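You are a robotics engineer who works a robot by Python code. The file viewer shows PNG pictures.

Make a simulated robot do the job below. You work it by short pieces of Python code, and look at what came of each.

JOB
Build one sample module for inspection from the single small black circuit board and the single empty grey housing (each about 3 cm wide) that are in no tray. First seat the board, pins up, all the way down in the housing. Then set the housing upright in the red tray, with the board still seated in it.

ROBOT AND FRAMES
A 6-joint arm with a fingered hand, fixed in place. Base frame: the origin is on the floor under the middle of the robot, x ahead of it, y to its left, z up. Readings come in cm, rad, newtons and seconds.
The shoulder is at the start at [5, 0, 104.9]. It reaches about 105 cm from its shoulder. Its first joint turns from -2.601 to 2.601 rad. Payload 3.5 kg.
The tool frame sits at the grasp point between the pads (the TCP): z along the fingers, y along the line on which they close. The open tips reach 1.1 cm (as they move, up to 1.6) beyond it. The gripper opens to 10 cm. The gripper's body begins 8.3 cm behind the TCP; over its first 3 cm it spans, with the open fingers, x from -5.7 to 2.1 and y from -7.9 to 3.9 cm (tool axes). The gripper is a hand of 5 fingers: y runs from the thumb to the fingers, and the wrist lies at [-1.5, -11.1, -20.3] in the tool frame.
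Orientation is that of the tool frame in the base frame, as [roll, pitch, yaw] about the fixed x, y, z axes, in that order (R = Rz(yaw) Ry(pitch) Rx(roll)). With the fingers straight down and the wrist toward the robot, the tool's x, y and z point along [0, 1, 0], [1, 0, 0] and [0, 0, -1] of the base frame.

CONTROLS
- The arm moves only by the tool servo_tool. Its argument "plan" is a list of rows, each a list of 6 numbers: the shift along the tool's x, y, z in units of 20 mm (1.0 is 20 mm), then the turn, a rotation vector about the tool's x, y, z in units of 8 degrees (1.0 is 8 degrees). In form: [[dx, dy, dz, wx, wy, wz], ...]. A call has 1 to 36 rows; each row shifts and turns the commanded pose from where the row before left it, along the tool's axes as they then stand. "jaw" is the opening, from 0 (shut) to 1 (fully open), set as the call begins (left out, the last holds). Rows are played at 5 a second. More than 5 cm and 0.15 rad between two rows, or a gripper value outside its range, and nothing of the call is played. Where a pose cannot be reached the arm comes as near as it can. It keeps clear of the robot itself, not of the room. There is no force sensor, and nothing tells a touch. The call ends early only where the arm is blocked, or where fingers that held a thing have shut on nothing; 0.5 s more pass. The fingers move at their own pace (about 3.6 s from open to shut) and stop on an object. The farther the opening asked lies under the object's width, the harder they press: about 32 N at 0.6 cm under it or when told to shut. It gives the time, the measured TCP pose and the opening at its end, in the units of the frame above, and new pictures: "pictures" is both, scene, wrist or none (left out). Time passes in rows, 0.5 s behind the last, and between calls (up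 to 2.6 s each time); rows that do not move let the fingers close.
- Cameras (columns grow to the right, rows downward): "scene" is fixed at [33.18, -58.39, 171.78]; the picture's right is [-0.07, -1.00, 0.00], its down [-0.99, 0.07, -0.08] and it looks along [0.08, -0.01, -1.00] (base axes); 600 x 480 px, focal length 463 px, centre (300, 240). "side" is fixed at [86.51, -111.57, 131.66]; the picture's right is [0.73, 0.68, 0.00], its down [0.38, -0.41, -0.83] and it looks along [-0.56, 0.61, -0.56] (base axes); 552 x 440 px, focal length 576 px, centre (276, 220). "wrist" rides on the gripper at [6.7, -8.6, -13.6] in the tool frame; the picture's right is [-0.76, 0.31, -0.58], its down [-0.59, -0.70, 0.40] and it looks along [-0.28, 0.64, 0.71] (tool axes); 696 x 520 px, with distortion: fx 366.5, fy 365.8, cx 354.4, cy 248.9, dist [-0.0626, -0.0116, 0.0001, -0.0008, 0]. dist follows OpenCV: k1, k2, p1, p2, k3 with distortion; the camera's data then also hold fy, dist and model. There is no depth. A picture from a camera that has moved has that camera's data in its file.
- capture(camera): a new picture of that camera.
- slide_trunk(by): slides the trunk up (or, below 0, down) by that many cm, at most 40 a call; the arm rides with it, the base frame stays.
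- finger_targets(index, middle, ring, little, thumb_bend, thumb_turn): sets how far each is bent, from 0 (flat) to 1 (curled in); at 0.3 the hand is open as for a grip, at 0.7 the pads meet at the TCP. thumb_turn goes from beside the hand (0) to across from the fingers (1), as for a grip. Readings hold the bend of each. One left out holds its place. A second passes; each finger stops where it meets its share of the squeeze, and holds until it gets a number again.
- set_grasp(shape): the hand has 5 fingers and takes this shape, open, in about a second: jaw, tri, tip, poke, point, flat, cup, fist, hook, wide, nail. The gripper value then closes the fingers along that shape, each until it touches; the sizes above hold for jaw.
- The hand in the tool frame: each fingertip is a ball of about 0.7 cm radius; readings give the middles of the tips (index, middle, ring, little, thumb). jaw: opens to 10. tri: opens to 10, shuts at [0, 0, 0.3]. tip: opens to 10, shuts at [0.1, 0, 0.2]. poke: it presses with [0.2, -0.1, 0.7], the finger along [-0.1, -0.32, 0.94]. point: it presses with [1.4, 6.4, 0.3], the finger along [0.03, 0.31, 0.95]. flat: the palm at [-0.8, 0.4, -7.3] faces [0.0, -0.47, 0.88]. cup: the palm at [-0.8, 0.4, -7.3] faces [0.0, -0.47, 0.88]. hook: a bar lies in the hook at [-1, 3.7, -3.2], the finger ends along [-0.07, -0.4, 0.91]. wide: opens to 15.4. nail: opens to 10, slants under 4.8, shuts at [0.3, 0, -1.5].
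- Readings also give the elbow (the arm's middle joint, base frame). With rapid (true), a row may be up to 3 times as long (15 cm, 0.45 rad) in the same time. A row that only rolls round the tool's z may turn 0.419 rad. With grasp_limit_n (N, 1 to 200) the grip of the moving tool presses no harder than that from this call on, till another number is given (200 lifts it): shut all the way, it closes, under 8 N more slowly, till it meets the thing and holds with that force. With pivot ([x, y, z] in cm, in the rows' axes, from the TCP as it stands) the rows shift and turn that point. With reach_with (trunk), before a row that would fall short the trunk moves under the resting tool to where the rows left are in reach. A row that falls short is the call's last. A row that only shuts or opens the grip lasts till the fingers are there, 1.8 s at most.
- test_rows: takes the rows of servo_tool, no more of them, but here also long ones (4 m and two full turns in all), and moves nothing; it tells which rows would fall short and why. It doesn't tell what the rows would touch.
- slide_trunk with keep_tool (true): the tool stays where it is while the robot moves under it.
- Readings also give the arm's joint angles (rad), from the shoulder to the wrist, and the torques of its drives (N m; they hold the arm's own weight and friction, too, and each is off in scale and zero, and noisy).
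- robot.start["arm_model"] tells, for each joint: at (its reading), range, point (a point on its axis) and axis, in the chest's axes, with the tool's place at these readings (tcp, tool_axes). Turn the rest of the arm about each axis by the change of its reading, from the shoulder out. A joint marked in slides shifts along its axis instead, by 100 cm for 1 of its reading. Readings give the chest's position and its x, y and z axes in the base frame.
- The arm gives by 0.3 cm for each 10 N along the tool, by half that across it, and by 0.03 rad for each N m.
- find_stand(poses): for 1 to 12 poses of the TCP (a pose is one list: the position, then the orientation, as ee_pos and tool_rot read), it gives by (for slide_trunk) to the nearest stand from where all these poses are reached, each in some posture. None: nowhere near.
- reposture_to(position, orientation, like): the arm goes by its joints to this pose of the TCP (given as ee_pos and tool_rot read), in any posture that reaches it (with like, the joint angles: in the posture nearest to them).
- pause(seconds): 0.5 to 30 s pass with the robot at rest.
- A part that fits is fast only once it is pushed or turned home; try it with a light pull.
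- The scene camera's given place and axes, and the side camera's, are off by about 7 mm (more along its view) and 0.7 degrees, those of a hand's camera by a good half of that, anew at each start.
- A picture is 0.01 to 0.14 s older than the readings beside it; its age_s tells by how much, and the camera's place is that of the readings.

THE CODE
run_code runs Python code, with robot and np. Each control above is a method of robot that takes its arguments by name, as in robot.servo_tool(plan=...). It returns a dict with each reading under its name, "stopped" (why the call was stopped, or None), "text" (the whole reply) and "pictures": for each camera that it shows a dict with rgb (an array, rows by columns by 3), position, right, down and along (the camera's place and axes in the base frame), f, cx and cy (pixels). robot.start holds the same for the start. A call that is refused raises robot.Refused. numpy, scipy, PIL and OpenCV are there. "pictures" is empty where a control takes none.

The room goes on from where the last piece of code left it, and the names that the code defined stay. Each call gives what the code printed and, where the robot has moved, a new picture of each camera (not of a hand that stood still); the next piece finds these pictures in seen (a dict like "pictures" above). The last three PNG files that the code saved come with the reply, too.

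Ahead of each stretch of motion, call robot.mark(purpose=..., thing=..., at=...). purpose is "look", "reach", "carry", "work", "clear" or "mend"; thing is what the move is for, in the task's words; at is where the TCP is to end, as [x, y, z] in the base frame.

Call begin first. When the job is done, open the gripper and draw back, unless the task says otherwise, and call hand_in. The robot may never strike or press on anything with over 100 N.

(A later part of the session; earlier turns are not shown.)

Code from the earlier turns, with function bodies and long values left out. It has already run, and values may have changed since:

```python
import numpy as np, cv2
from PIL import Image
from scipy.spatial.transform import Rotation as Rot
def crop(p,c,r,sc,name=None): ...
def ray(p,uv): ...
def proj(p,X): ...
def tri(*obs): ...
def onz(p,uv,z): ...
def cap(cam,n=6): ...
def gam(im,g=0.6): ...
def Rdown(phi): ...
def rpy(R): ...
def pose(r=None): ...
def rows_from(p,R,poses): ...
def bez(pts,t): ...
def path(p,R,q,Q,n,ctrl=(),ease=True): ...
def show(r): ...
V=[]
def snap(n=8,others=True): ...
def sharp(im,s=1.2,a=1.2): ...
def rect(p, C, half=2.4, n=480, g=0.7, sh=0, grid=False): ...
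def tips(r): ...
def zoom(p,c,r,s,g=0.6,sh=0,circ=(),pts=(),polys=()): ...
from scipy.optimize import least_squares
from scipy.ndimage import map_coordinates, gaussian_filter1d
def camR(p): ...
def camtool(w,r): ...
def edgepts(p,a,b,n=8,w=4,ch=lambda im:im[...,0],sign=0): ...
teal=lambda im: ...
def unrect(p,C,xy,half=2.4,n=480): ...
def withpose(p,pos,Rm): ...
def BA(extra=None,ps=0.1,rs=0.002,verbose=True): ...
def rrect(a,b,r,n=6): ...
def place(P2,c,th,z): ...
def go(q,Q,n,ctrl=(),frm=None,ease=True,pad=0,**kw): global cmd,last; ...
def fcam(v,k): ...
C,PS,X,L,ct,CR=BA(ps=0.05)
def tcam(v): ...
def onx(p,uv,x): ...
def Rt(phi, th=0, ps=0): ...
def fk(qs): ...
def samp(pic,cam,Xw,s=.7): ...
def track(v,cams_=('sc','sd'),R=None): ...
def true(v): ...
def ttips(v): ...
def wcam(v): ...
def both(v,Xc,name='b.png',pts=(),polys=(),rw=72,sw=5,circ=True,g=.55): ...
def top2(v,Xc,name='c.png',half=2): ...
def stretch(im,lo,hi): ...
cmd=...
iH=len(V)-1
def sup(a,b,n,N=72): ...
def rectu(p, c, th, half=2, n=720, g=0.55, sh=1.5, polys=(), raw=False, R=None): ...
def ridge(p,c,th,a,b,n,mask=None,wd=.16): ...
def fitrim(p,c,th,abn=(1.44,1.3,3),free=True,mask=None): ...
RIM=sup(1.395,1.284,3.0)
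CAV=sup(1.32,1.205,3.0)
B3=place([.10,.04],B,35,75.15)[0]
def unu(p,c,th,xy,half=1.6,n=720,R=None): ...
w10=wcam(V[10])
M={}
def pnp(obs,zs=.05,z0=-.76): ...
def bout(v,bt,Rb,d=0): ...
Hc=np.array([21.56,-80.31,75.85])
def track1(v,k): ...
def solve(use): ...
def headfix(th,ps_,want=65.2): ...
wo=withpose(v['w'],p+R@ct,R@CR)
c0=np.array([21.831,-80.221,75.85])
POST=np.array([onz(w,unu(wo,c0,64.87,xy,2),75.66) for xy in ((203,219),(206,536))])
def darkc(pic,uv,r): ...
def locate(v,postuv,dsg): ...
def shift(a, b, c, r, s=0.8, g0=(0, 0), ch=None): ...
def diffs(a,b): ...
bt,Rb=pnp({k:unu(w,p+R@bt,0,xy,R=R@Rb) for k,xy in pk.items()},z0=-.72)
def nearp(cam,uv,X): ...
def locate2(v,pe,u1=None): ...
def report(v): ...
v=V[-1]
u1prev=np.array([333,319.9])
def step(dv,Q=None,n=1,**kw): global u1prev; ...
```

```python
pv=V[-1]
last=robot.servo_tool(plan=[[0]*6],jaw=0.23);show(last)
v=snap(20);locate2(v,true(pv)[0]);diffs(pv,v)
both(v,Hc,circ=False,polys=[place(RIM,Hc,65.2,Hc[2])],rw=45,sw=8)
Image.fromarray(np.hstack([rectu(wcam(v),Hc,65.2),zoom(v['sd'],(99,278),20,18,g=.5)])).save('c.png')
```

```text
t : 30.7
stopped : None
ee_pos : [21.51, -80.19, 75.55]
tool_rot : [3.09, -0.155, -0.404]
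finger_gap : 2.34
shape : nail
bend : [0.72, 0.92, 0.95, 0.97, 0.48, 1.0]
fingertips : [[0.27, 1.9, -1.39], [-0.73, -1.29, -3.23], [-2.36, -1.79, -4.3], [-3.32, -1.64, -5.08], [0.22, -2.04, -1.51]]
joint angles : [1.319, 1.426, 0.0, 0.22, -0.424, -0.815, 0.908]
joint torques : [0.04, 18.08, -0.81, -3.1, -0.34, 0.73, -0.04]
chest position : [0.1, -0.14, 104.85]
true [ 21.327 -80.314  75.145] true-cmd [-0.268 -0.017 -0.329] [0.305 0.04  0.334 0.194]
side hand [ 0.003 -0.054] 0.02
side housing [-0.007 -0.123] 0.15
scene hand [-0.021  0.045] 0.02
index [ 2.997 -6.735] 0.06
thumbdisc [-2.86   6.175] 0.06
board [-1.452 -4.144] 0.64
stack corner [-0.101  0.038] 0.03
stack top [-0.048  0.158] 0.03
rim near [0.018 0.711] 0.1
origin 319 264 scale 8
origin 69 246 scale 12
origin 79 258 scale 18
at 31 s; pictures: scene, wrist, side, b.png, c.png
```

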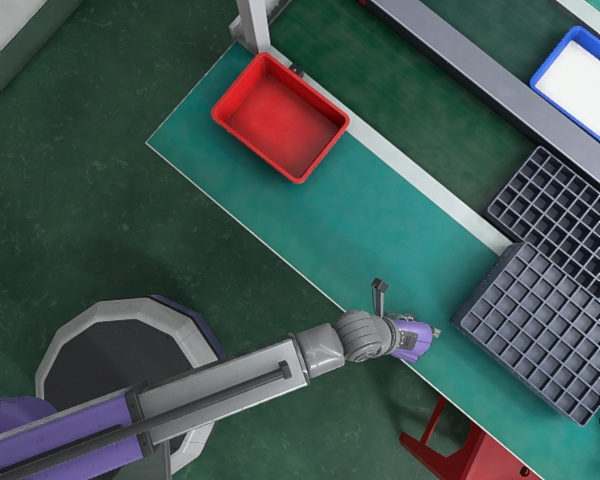

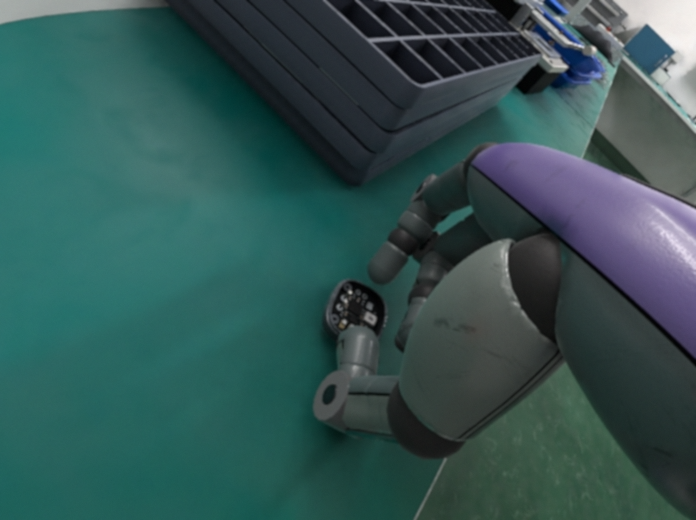

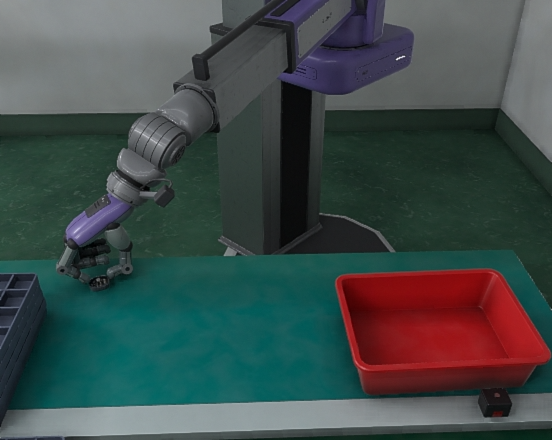

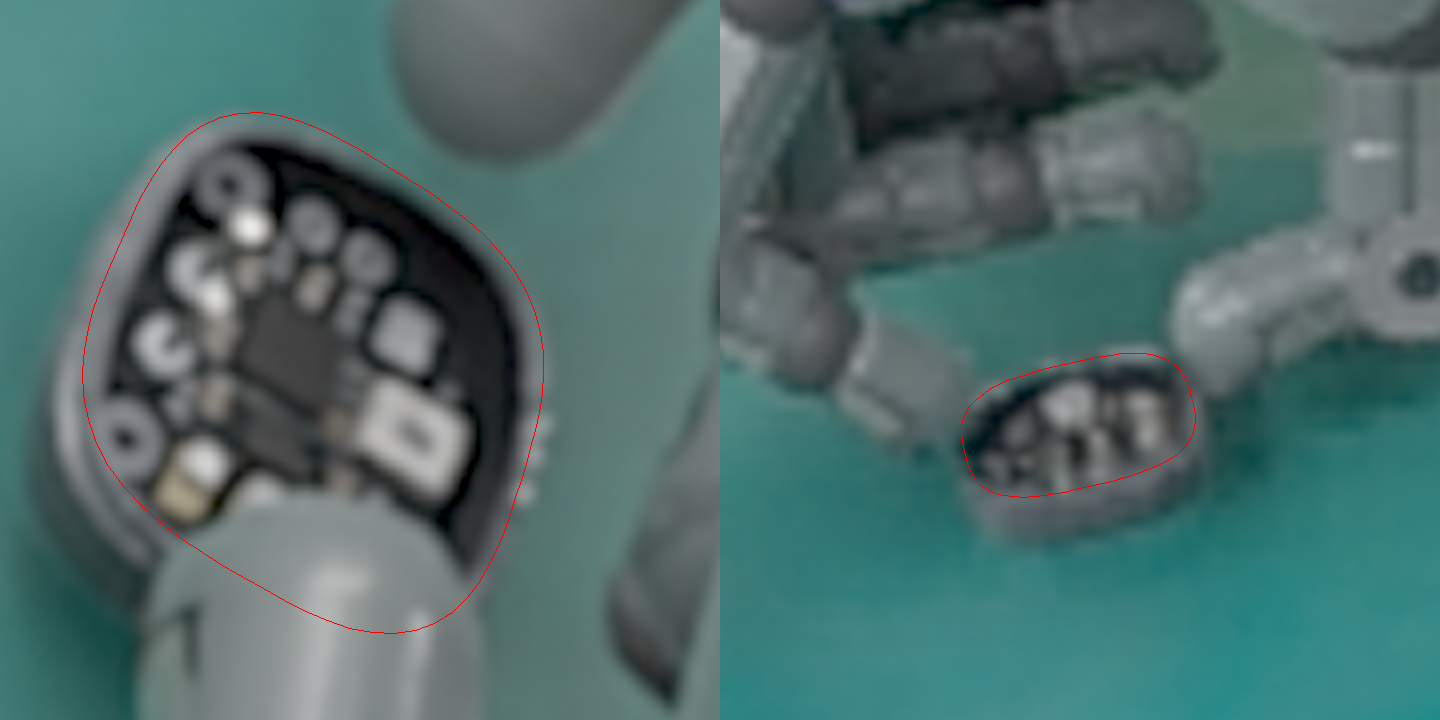

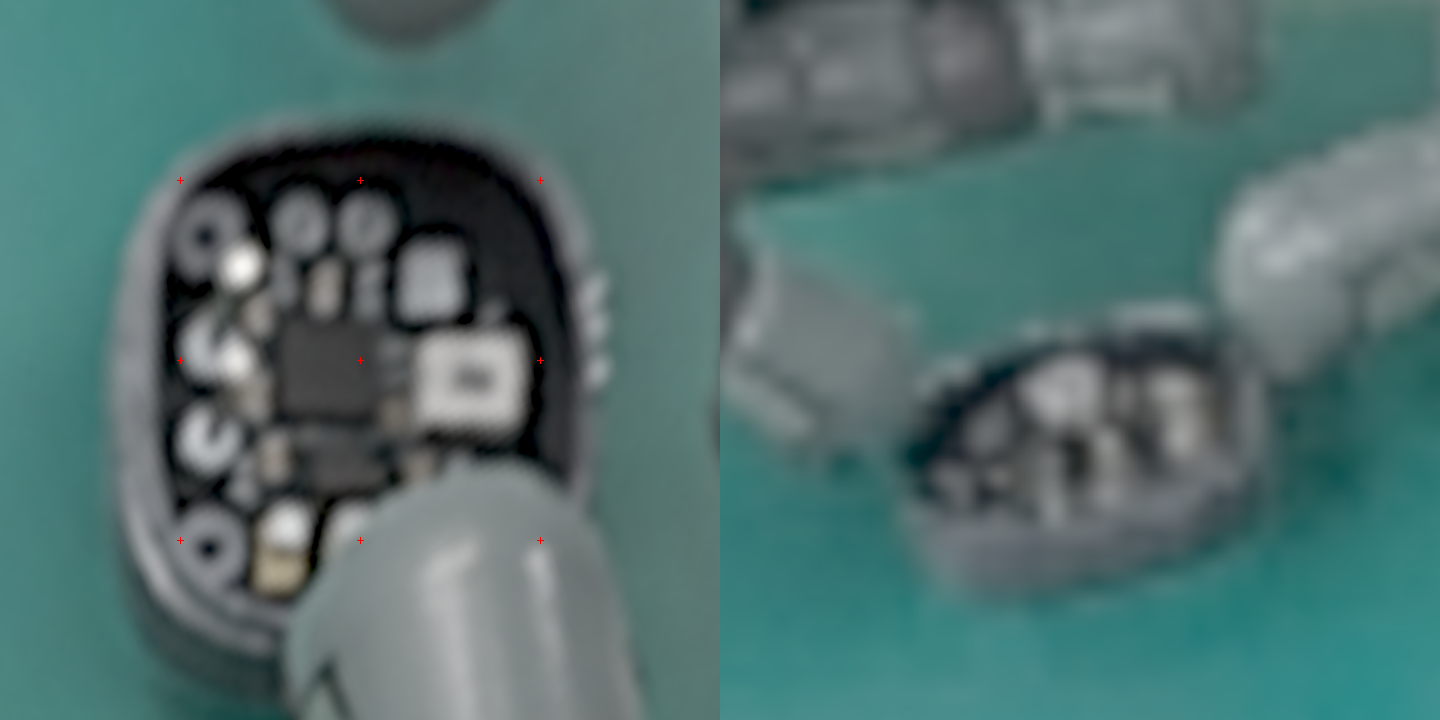

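```python
M['r1']=np.r_[place(onz(w10,unu(w10,B3,35,(370,127)),75.17)[:2]-B3[:2],[0,0],-35,0)[0,:2],.02]
M['s1']=np.r_[place(onz(w10,unu(w10,B3,35,(284,515)),75.23)[:2]-B3[:2],[0,0],-35,0)[0,:2],.08]
def seat(w,obs,Hc,th,lat=.05):
    Rh=Rot.from_euler('z',th,degrees=True).as_matrix()
    def f(x):
        Rm=Rot.from_rotvec(x[3:]).as_matrix()
        return np.r_[np.concatenate([(proj(w,Hc+Rh@(x[:3]+Rm@M[k]))[0]-uv)/.3 for k,uv in obs.items()]),x[:2]/lat]
    o=least_squares(f,np.r_[0,0,-.3,0,0,0],loss='soft_l1');print('board centre top in housing',o.x[:3],'tilt deg',np.degrees(o.x[3:]),'rms',(np.sqrt(np.mean(o.fun**2))*.3).round(2))
v=V[-1];w=wcam(v)
pk={'r2':(301,222),'r1':(368,222),'xt':(431,278),'sq':(471,380),'pA':(236,360),'pB':(240,266),'g1':(280,572),'s1':(286,527),'c1':(324,286),'c2':(418,466),'c4':(396,412)}
obs={k:unu(w,Hc,65.2,xy,2) for k,xy in pk.items()}
Pn=np.array([onz(w,unu(w,Hc,65.2,xy,2),75.66) for xy in ((208,235),(209,549))]);dH=(Pn-POST).mean(0);print('housing shift',dH)
seat(w,obs,Hc+dH,65.2);seat(w,obs,Hc+dH,65.2,10)
# the empty housing: plate corners, floor edge, gold contacts
we=wcam(V[iH])
for z in (75.6,75.5,75.4,75.3):
    loc=lambda xy:place(onz(we,unu(wo,c0,64.87,xy,2),z)[:2]-Hc[:2],[0,0],-65.2,0)[0,:2]
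    print(round(z-75.85,2),'eyes',loc((318,364)),loc((319,454)),'plate top/bot',loc((360,247))[0].round(2),loc((360,569))[0].round(2),'l/r',loc((231,400))[1].round(2),loc((492,400))[1].round(2),'floor edge',loc((350,165))[0].round(2),loc((553,400))[1].round(2),'gold',loc((343,592)))
```

```text
housing shift [-0.003  0.043  0.   ]
board centre top in housing [-0.009  0.036 -0.324] tilt deg [ 0.298  0.366 -2.231] rms 0.3
board centre top in housing [-0.062  0.059 -0.396] tilt deg [ 0.444  0.577 -2.246] rms 0.28
-0.25 eyes [-0.096 -0.169] [ 0.407 -0.166] plate top/bot -0.75 1.05 l/r -0.66 0.8 floor edge -1.21 1.14 gold [ 1.179 -0.037]
-0.35 eyes [-0.146 -0.145] [ 0.36  -0.143] plate top/bot -0.8 1.01 l/r -0.64 0.83 floor edge -1.26 1.17 gold [ 1.137 -0.012]
-0.45 eyes [-0.195 -0.122] [ 0.314 -0.119] plate top/bot -0.85 0.97 l/r -0.61 0.86 floor edge -1.32 1.21 gold [1.095 0.012]
-0.55 eyes [-0.244 -0.098] [ 0.268 -0.096] plate top/bot -0.91 0.92 l/r -0.59 0.89 floor edge -1.37 1.24 gold [1.053 0.036]
at 31 s; pictures: none, as the robot has not moved
```

```python
Hc=Hc+dH;POST=POST+dH
off=np.array([-.25,-.03,-.33])
it=np.array([.3,1.72,-.6])
Q=Rt(-114.8,1.5,2)
q=np.r_[Hc[:2],75.6]-Q@it-off
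robot.mark(purpose="work",thing="small black circuit board",at=(q-[0,0,.4]).tolist())
p,R=cmd
ps=path(p,R,q+[0,0,.45],Q,6,ctrl=[p+[0,0,.9],q+[0,0,1.4]])+[(q+[0,0,z],Q) for z in (.1,-.2,-.45)]
last=robot.servo_tool(plan=rows_from(p,R,ps));cmd=ps[-1];show(last);print(pose()[0]-cmd[0])
v=snap(12);locate2(v,q+off);print(true(v)[0]+true(v)[1]@it-Hc)
both(v,Hc,circ=False,polys=[place(RIM,Hc,65.2,Hc[2])],rw=45,sw=8)
```

```text
t : 32.9
stopped : None
ee_pos : [22.27, -78.56, 75.1]
tool_rot : [3.113, -0.037, -0.432]
finger_gap : 2.3
shape : nail
bend : [0.72, 0.91, 0.93, 0.96, 0.48, 1.0]
fingertips : [[0.35, 1.74, -1.37], [-0.78, -1.24, -3.24], [-2.33, -1.64, -3.99], [-3.33, -1.63, -4.95], [0.22, -2.04, -1.51]]
joint angles : [1.279, 1.431, 0.0, 0.227, -0.508, -0.937, 0.937]
joint torques : [-0.6, 13.41, -0.27, -3.36, 0.01, 0.14, 0.01]
chest position : [0.09, -0.1, 104.87]
[0.002 0.013 0.275]
true [ 21.832 -78.605  74.813] true-cmd [-0.436 -0.032 -0.012] [2.017 0.239 2.198 1.316]
[-0.187  0.    -0.378]
origin 332 230 scale 8
origin 69 246 scale 12
at 33 s; pictures: scene, wrist, side, b.png
```

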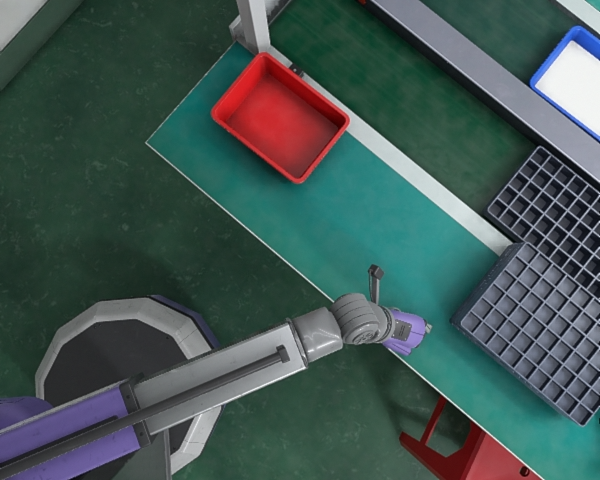

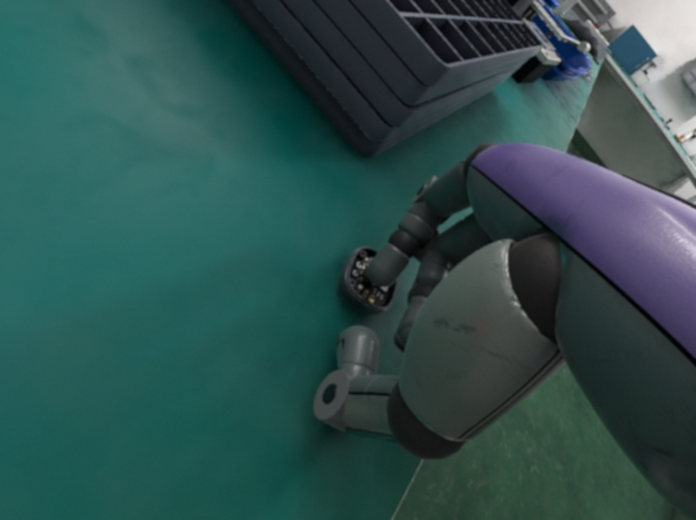

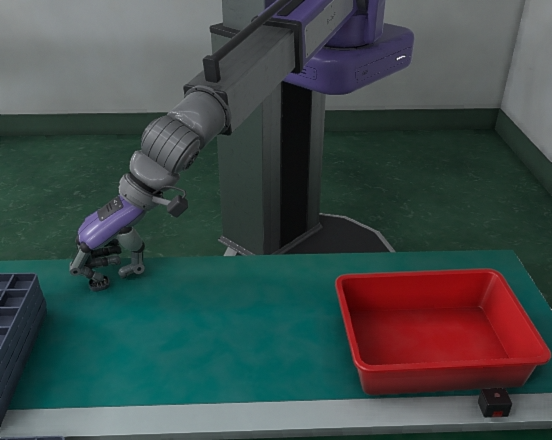

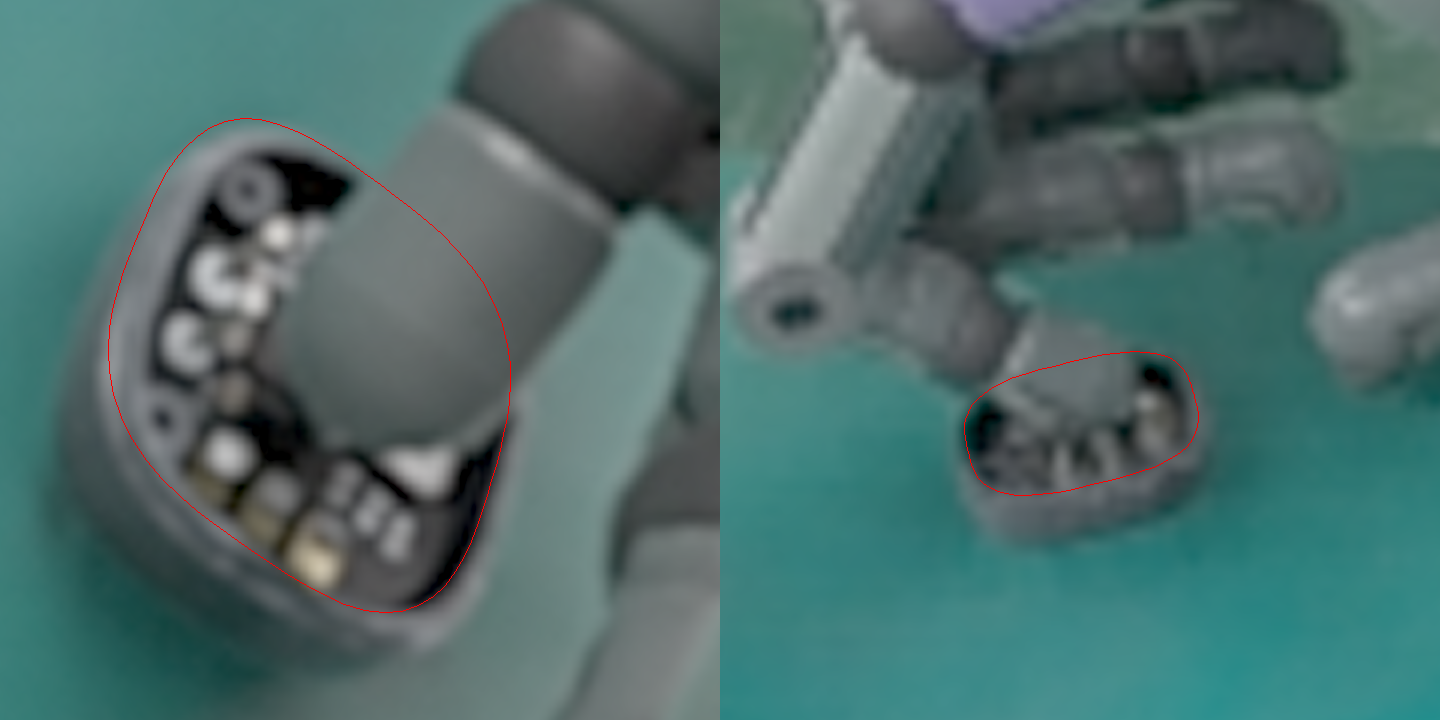

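```python
v=V[-1];z8=lambda xy:np.array([332+xy[0]/8,230+xy[1]/8])
ob2={k:z8(xy) for k,xy in {'pA':(255,298),'pB':(278,233),'s1':(230,452)}.items()}
M['g3']=np.r_[place(onz(w10,unu(w10,B3,35,(447,575)),75.15)[:2]-B3[:2],[0,0],-35,0)[0,:2],0];ob2['g3']=z8((314,564))
views=[(V[19],[unu(wcam(V[19]),Hc-dH,65.2,xy,2) for xy in ((208,235),(209,549))],obs),(V[20],[z8((250,191)),z8((162,418))],ob2)]
Rh=Rot.from_euler('z',65.2,degrees=True).as_matrix()
def f(x):
    Rm=Rot.from_rotvec(x[3:6]).as_matrix();r=[x[:2]/.08]
    for i,(vv,pu,ob) in enumerate(views):
        p,R=true(vv);dd=x[6+3*i:9+3*i];w=withpose(vv['w'],p+dd+R@ct,R@CR)
        r+=[(proj(w,POST)-pu).ravel()/.25,dd/.12]+[(proj(w,Hc+Rh@(x[:3]+Rm@M[k]))[0]-uv)/.3 for k,uv in ob.items()]
    return np.concatenate(r)
o=least_squares(f,np.r_[0,0,-.35,np.zeros(9)],loss='soft_l1');print(o.x[:3],np.degrees(o.x[3:6]),o.x[6:],np.sqrt(np.diag(np.linalg.inv(o.jac.T@o.jac)))[:3],np.abs(o.fun).max())
dpress=o.x[9:]
Image.fromarray(np.hstack([zoom(V[k]['sd'],(99,282),16,15,g=.5) for k in (13,19,20)])).save('c.png')
```

```text
[-0.027  0.059 -0.367] [ 0.436  0.649 -2.014] [ 0.012  0.026  0.023  0.111 -0.069 -0.036] [0.046 0.022 0.059] 3.013067152585336
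origin 83 266 scale 15
origin 83 266 scale 15
origin 83 266 scale 15
at 33 s; pictures: c.png
```

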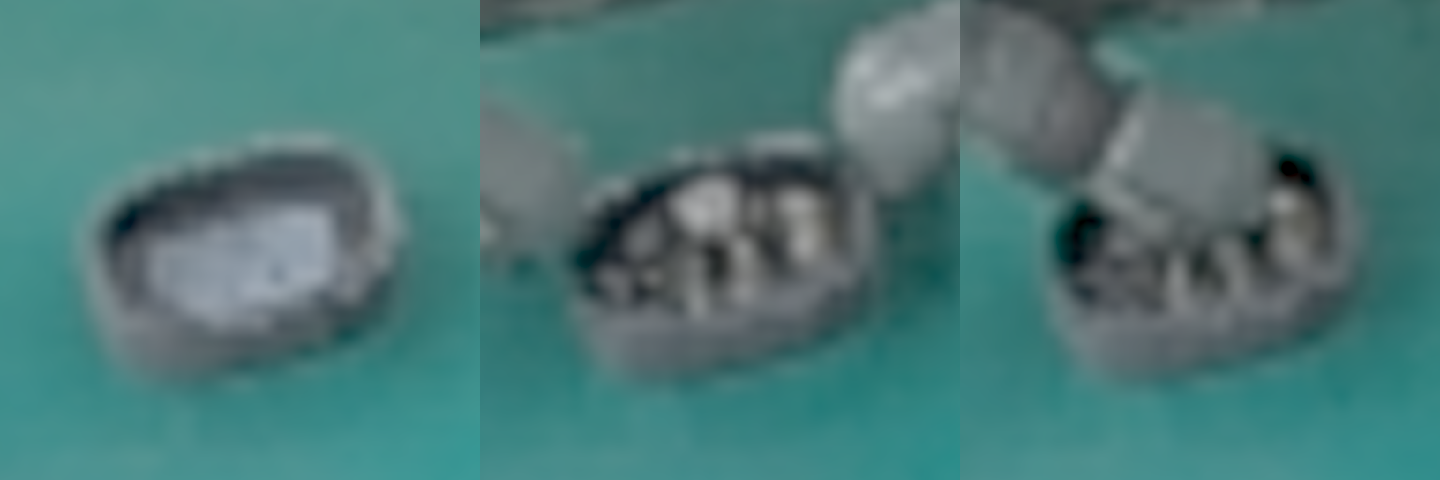

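```python
pv=V[-1]
go(cmd[0]+[0,0,-.4],cmd[1],2,frm=cmd,ease=False)
v=snap(12);locate2(v,true(pv)[0])
for nm,c,r in (('post0',(363.2,253.9),4),('post1',(352.3,282.3),4),('pinbase',(356,273),4),('gold3',(371.3,300.5),4),('s1',(360.7,286.5),4),('index',(382,268),13),('housing near',(346,292),9)):print(nm,*shift(pv['w'],v['w'],c,r))
both(v,Hc,circ=False,rw=45,sw=8)
```

```text
t : 33.5
stopped : None
ee_pos : [22.18, -78.58, 75.07]
tool_rot : [3.108, -0.037, -0.432]
finger_gap : 2.34
shape : nail
bend : [0.73, 0.91, 0.93, 0.96, 0.48, 1.0]
fingertips : [[0.31, 1.78, -1.47], [-0.75, -1.17, -3.22], [-2.33, -1.64, -3.99], [-3.33, -1.63, -4.95], [0.22, -2.04, -1.51]]
joint angles : [1.279, 1.428, 0.0, 0.225, -0.511, -0.932, 0.941]
joint torques : [-0.44, 9.39, -0.06, -3.16, 0.38, -0.45, -0.13]
chest position : [-0.04, -0.07, 104.81]
meas-cmd [-0.088 -0.007  0.645] [-0.008  0.001 -0.   ]
true [ 21.746 -78.59   74.734] true-cmd [-0.522 -0.016  0.309] [-0.667 -0.079 -0.727 -0.435]
post0 [ 0.021 -0.627] 0.07
post1 [ 0.308 -0.476] 0.15
pinbase [ 0.154 -0.545] 0.17
gold3 [ 0.502 -0.807] 0.26
s1 [ 0.158 -0.301] 0.09
index [ 0.15  -0.528] 0.08
housing near [ 0.211 -0.672] 0.1
origin 331 228 scale 8
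origin 69 246 scale 12
at 34 s; pictures: scene, wrist, side, b.png
```

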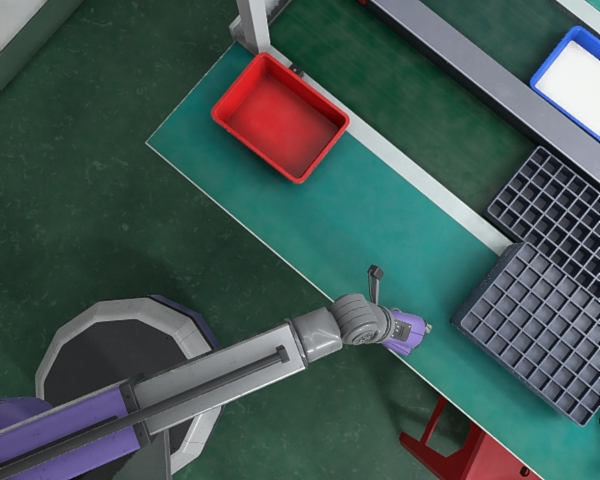

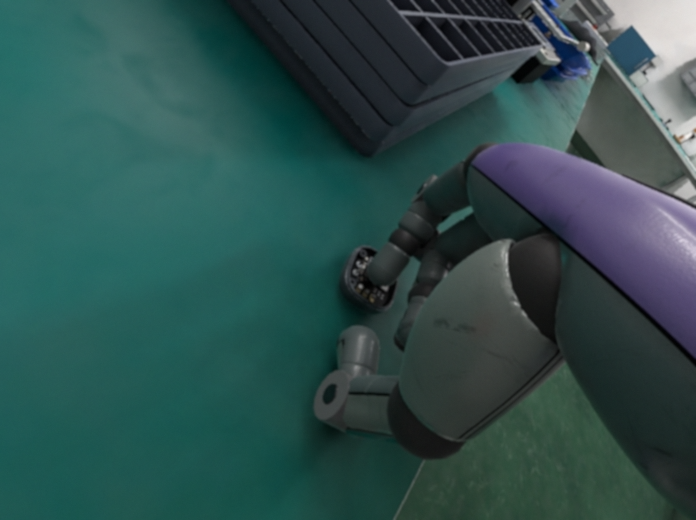

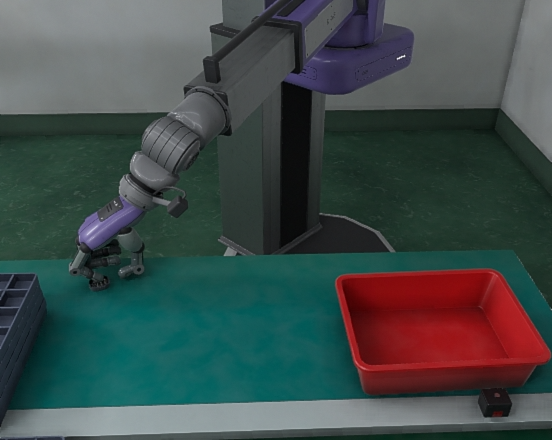

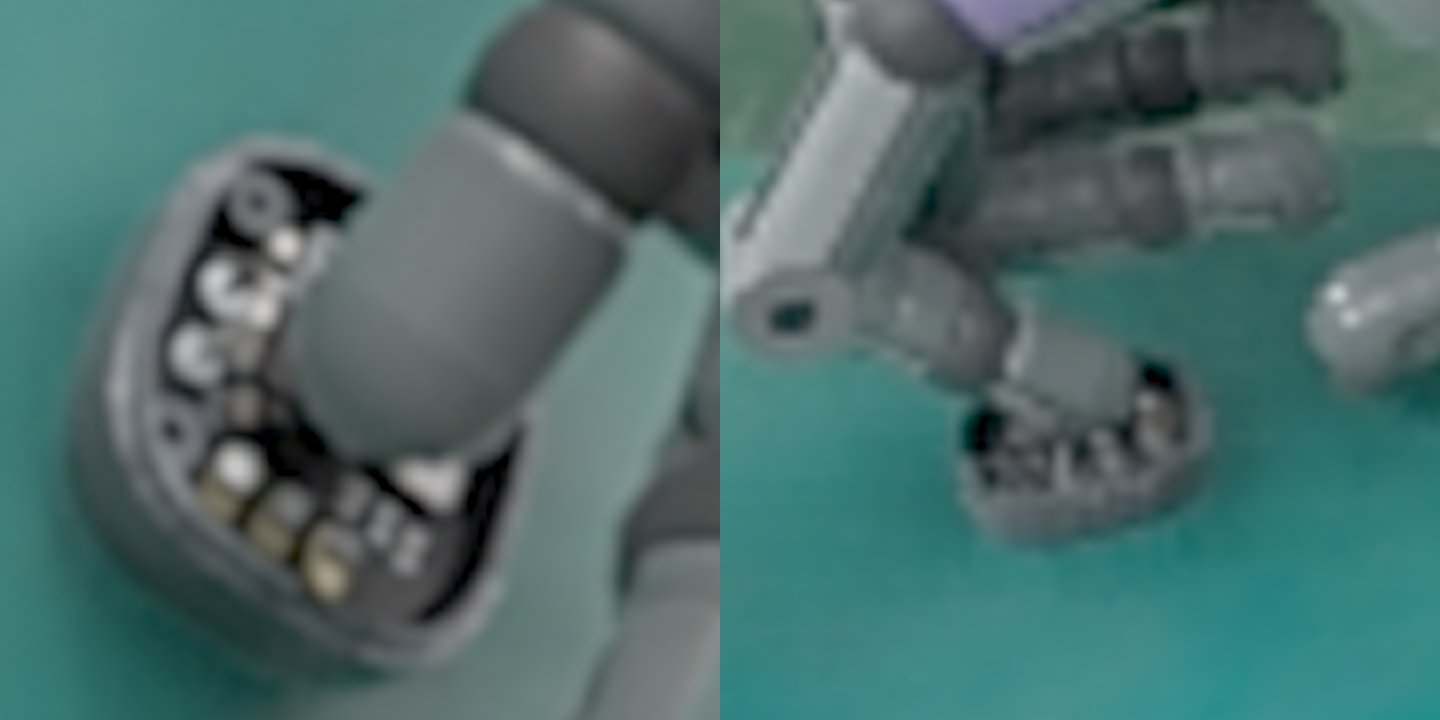

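```python
Q=Rt(-116,1,0);gt=np.array([.22,-.02,0])
q=Hc-Q@gt-np.array([-.28,-.04,0]);q[2]=74.5
robot.mark(purpose="reach",thing="grey housing",at=q.tolist())
go(cmd[0]+[0,0,1.9],cmd[1],2,frm=cmd,ease=False)
p,R=cmd
ps=path(p,R,q+[0,0,1.5],Q,4,ctrl=[q+[0,0,2.2]])+path(q+[0,0,1.5],Q,q,Q,4)
last=robot.servo_tool(plan=rows_from(p,R,ps),jaw=.42);cmd=ps[-1];show(last);print(pose()[0]-cmd[0])
v=snap(20);locate2(v,q+off);print(ttips(v)[[0,4]]-Hc)
both(v,Hc,polys=[place(RIM,Hc,65.2,Hc[2])],rw=60,sw=6)
Image.fromarray(rectu(wcam(v),Hc,65.2)).save('c.png')
```

```text
t : 34.4
stopped : None
ee_pos : [22.28, -78.39, 76.56]
tool_rot : [3.116, -0.033, -0.431]
finger_gap : 2.4
shape : nail
bend : [0.71, 0.91, 0.93, 0.96, 0.48, 1.0]
fingertips : [[0.17, 2.03, -1.28], [-0.75, -1.17, -3.22], [-2.33, -1.64, -3.99], [-3.33, -1.63, -4.95], [0.22, -2.04, -1.51]]
joint angles : [1.278, 1.45, 0.0, 0.225, -0.499, -0.958, 0.925]
joint torques : [0.34, 18.24, -0.26, -2.93, -0.4, 0.52, -0.03]
chest position : [-0.1, -0.01, 104.93]
meas-cmd [0.012 0.183 0.235] [0.001 0.001 0.001]
t : 36.3
stopped : None
ee_pos : [21.69, -80.12, 74.51]
tool_rot : [3.13, -0.001, -0.451]
finger_gap : 4.17
shape : nail
bend : [0.63, 0.91, 0.93, 0.96, 0.43, 1.0]
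fingertips : [[0.11, 2.8, -1.41], [-0.75, -1.17, -3.22], [-2.33, -1.64, -3.99], [-3.33, -1.63, -4.95], [0.19, -2.9, -1.4]]
joint angles : [1.286, 1.431, 0.0, 0.248, -0.518, -0.977, 0.93]
joint torques : [-0.54, 18.32, -0.37, -3.72, -0.57, 0.69, 0.09]
chest position : [-0.11, -0.02, 104.93]
[0.06  0.028 0.01 ]
true [ 21.227 -80.044  74.343] true-cmd [-0.404  0.104 -0.157] [0.249 0.032 0.277 0.162]
[[-1.446 -2.33  -0.064]
 [ 1.111  2.765 -0.14 ]]
origin 316 240 scale 6
origin 69 246 scale 12
at 36 s; pictures: scene, wrist, side, b.png, c.png
```

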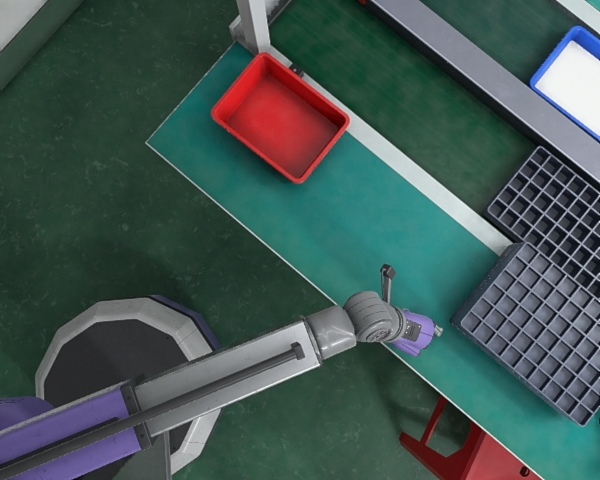

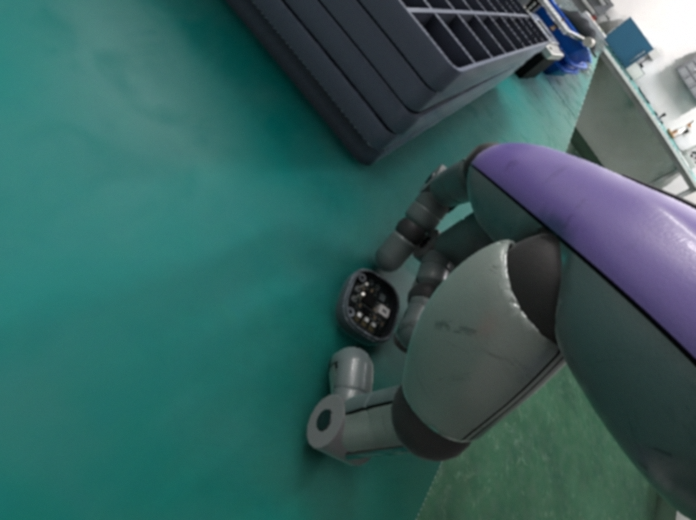

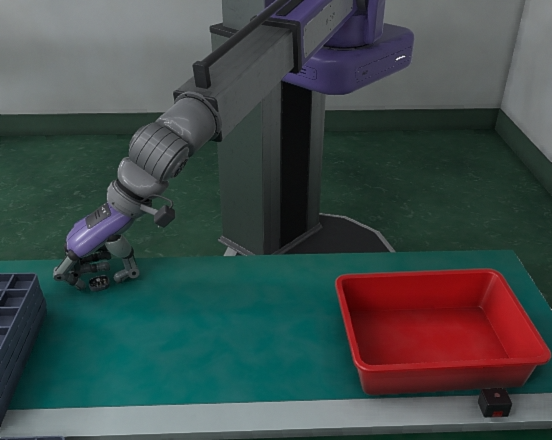

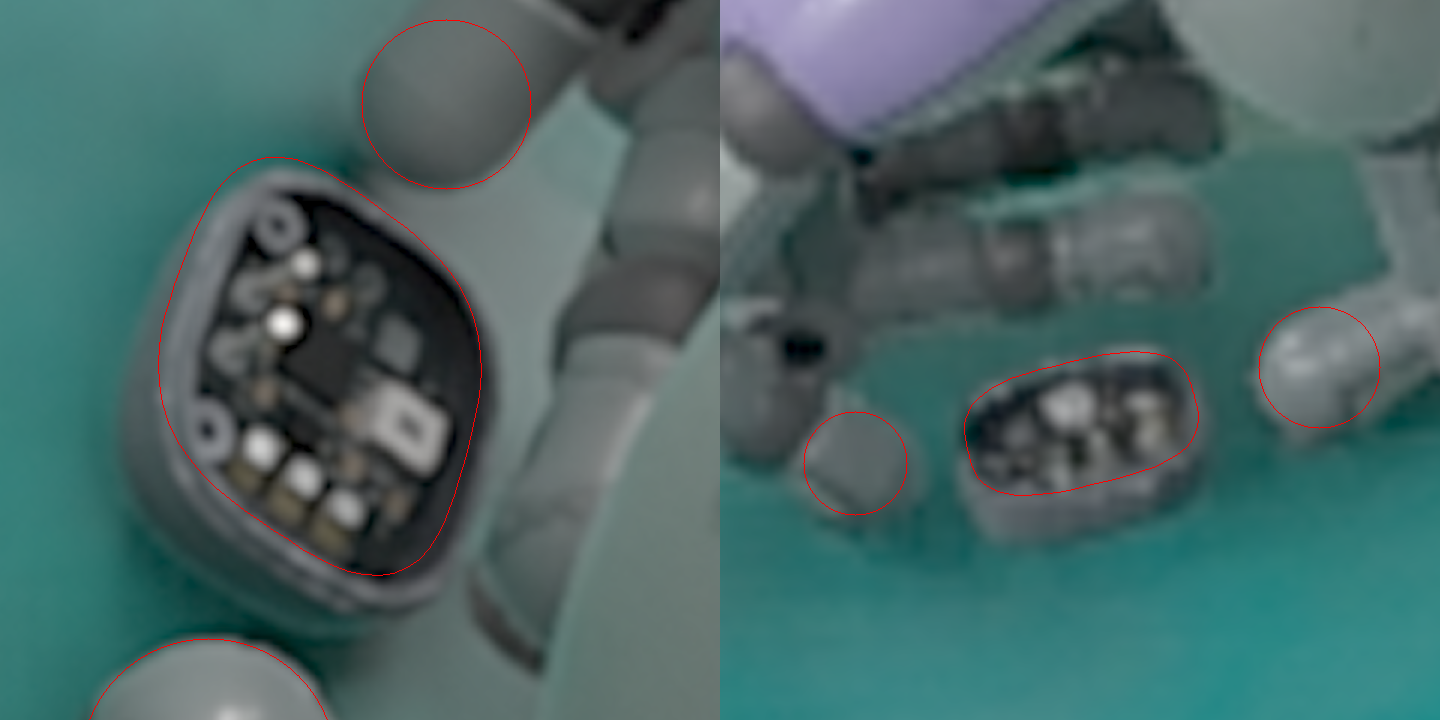

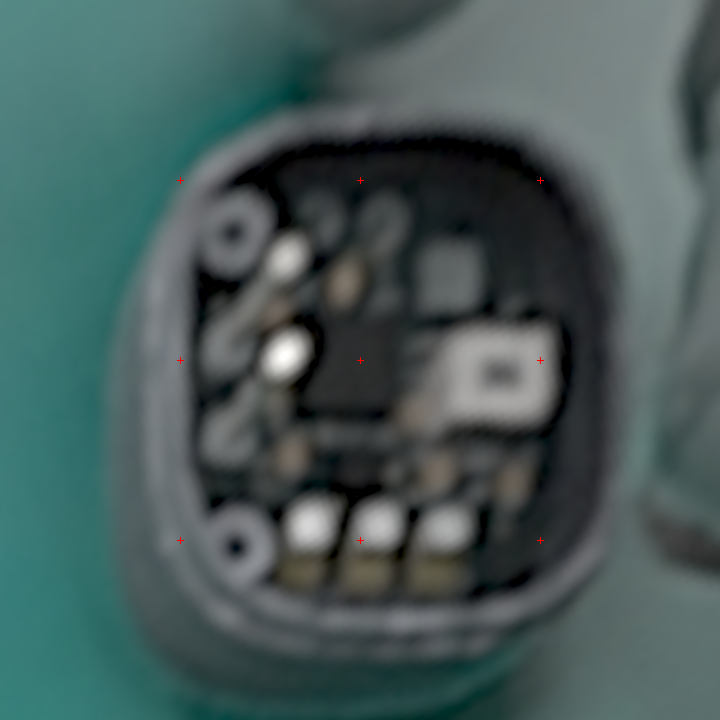

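```python
pv=V[-1]
go(cmd[0]+[-.03,-.07,-.17],cmd[1],1,frm=cmd,pad=4,jaw=0,grasp_limit_n=7)
v=snap(12);locate2(v,true(pv)[0]);print(ttips(v)[[0,4]]-Hc);iK=len(V)-1
both(v,Hc,polys=[place(RIM,Hc,65.2,Hc[2])],rw=60,sw=6)
TR=np.array([tri((C['sc'],a),(C['sd'],b))[0] for a,b in (((299,183),(338,277)),((212,114),(495,269.5)),((263,53),(550,357)),((349,120),(361,368)))]);print(TR,TR.mean(0))
print(tri((C['sc'],(226.5,120.5)),(C['sd'],(480.5,306.5))))
FL=np.array([onz(C['sc'],u,75.2) for u in ((226.5,120.5),(268.5,73),(339,127))]);print(FL,(FL[0]+FL[2])/2)
Image.fromarray(rect(C['sc'],np.r_[TR.mean(0)[:2],75.2],half=16,n=800,g=.9)).save('c.png')
```

```text
t : 37.8
stopped : None
ee_pos : [21.81, -80.14, 74.33]
tool_rot : [3.128, -0.003, -0.451]
finger_gap : 2.54
shape : nail
bend : [0.72, 0.95, 0.97, 1.0, 0.47, 1.0]
fingertips : [[0.33, 2.0, -1.35], [-0.84, -1.54, -3.92], [-2.34, -1.77, -4.6], [-3.2, -1.7, -5.58], [0.31, -2.13, -1.53]]
joint angles : [1.286, 1.429, 0.0, 0.248, -0.518, -0.976, 0.932]
joint torques : [0.31, 18.03, 0.03, -3.35, -0.42, 0.52, -0.05]
chest position : [-0.11, -0.01, 104.93]
meas-cmd [0.21  0.078 0.   ] [ 0.002 -0.004  0.003]
true [ 21.206 -80.178  74.204] true-cmd [-0.395  0.041 -0.126] [1.211 0.156 1.349 0.787]
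[[-0.922 -1.836 -0.268]
 [ 0.861  1.891 -0.144]]
origin 318 242 scale 6
origin 69 246 scale 12
[[ 50.966 -60.06   80.922]
 [ 66.265 -43.895  81.13 ]
 [ 78.2   -54.968  80.931]
 [ 62.922 -71.143  80.686]] [ 64.588 -57.516  80.917]
(array([ 66.445, -46.062,  75.779]), [0.15, 0.15])
[[ 66.786 -45.895  75.2  ]
 [ 76.426 -55.621  75.2  ]
 [ 63.388 -69.635  75.2  ]] [ 65.087 -57.765  75.2  ]
at 38 s; pictures: scene, wrist, side, b.png, c.png
```

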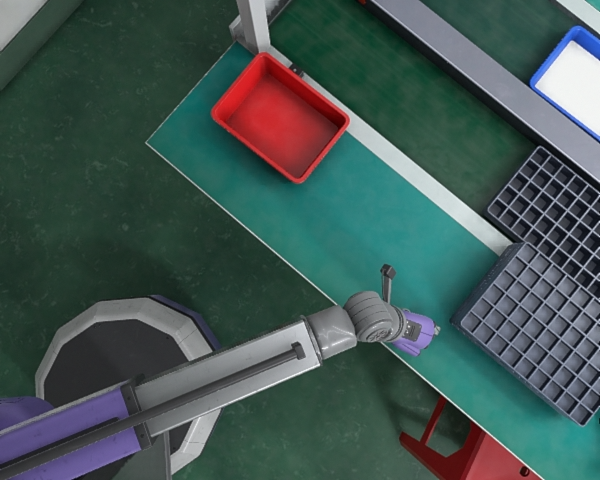

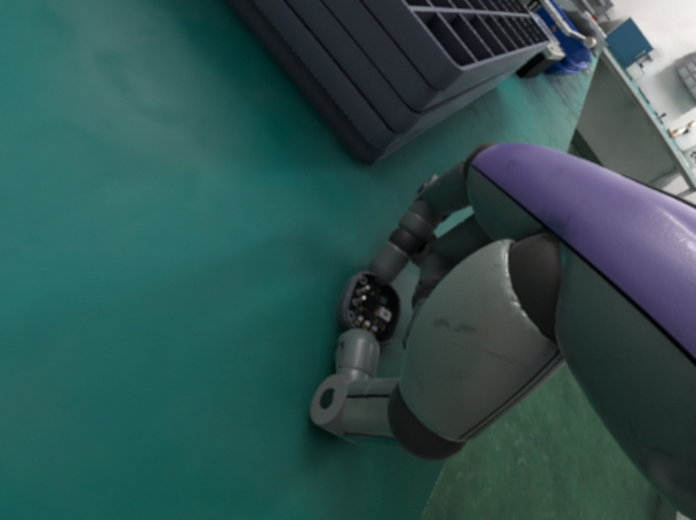

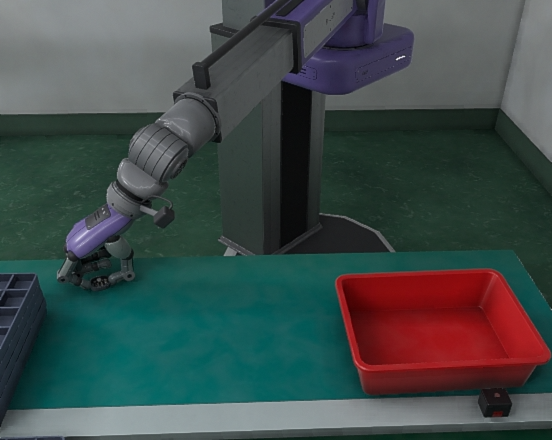

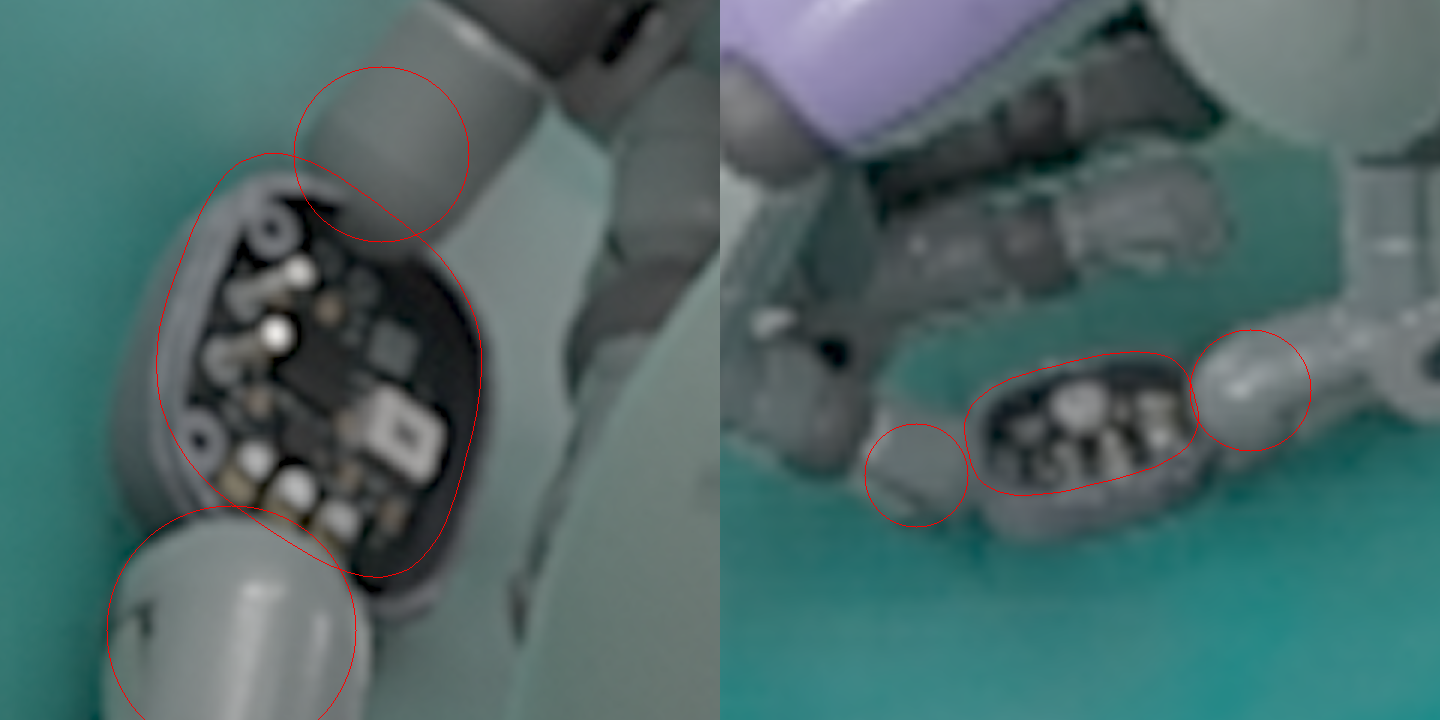

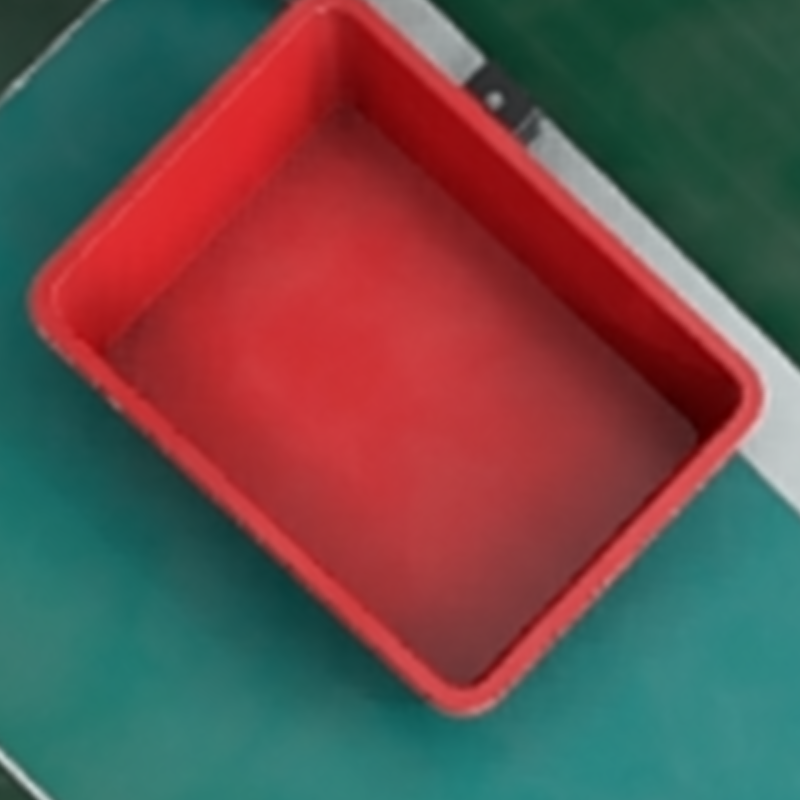

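```python
robot.mark(purpose="carry",thing="grey housing with the board seated in it",at=[65.4,-57.4,74.6])
p,R=cmd;ps=[(p+[0,0,z],R) for z in (.4,1.1,1.9,2.7)]
last=robot.servo_tool(plan=rows_from(p,R,ps));cmd=ps[-1];show(last)
if last['stopped']:cmd=pose()
v=snap(12);v['true']=(true(V[iK])[0]+[0,0,2.7],pose()[1])
Image.fromarray(np.vstack([np.hstack([zoom(V[k]['w'],(368,308),48,5,g=.5,sh=1) for k in (iK-1,iK,-1)]),np.hstack([zoom(V[k]['sd'],c,20,12,g=.5) for k,c in ((iK-1,(99,281)),(iK,(99,281)),(-1,(96,267)))])])).save('b.png')
```

```text
t : 39.0
stopped : None
ee_pos : [21.55, -80.16, 77.06]
tool_rot : [3.128, -0.001, -0.451]
finger_gap : 2.44
shape : nail
bend : [0.71, 1.0, 1.0, 1.0, 0.47, 1.0]
fingertips : [[0.33, 2.0, -1.35], [-0.74, -1.56, -4.96], [-2.27, -2.02, -5.51], [-3.18, -1.69, -6.3], [0.31, -2.13, -1.53]]
joint angles : [1.286, 1.466, 0.0, 0.244, -0.508, -1.007, 0.911]
joint torques : [0.09, 17.89, -0.14, -1.65, -0.37, 0.55, -0.04]
chest position : [-0.11, -0.02, 104.93]
origin 320 260 scale 5
origin 320 260 scale 5
origin 320 260 scale 5
origin 79 261 scale 12
origin 79 261 scale 12
origin 76 247 scale 12
at 39 s; pictures: scene, wrist, side, b.png
```

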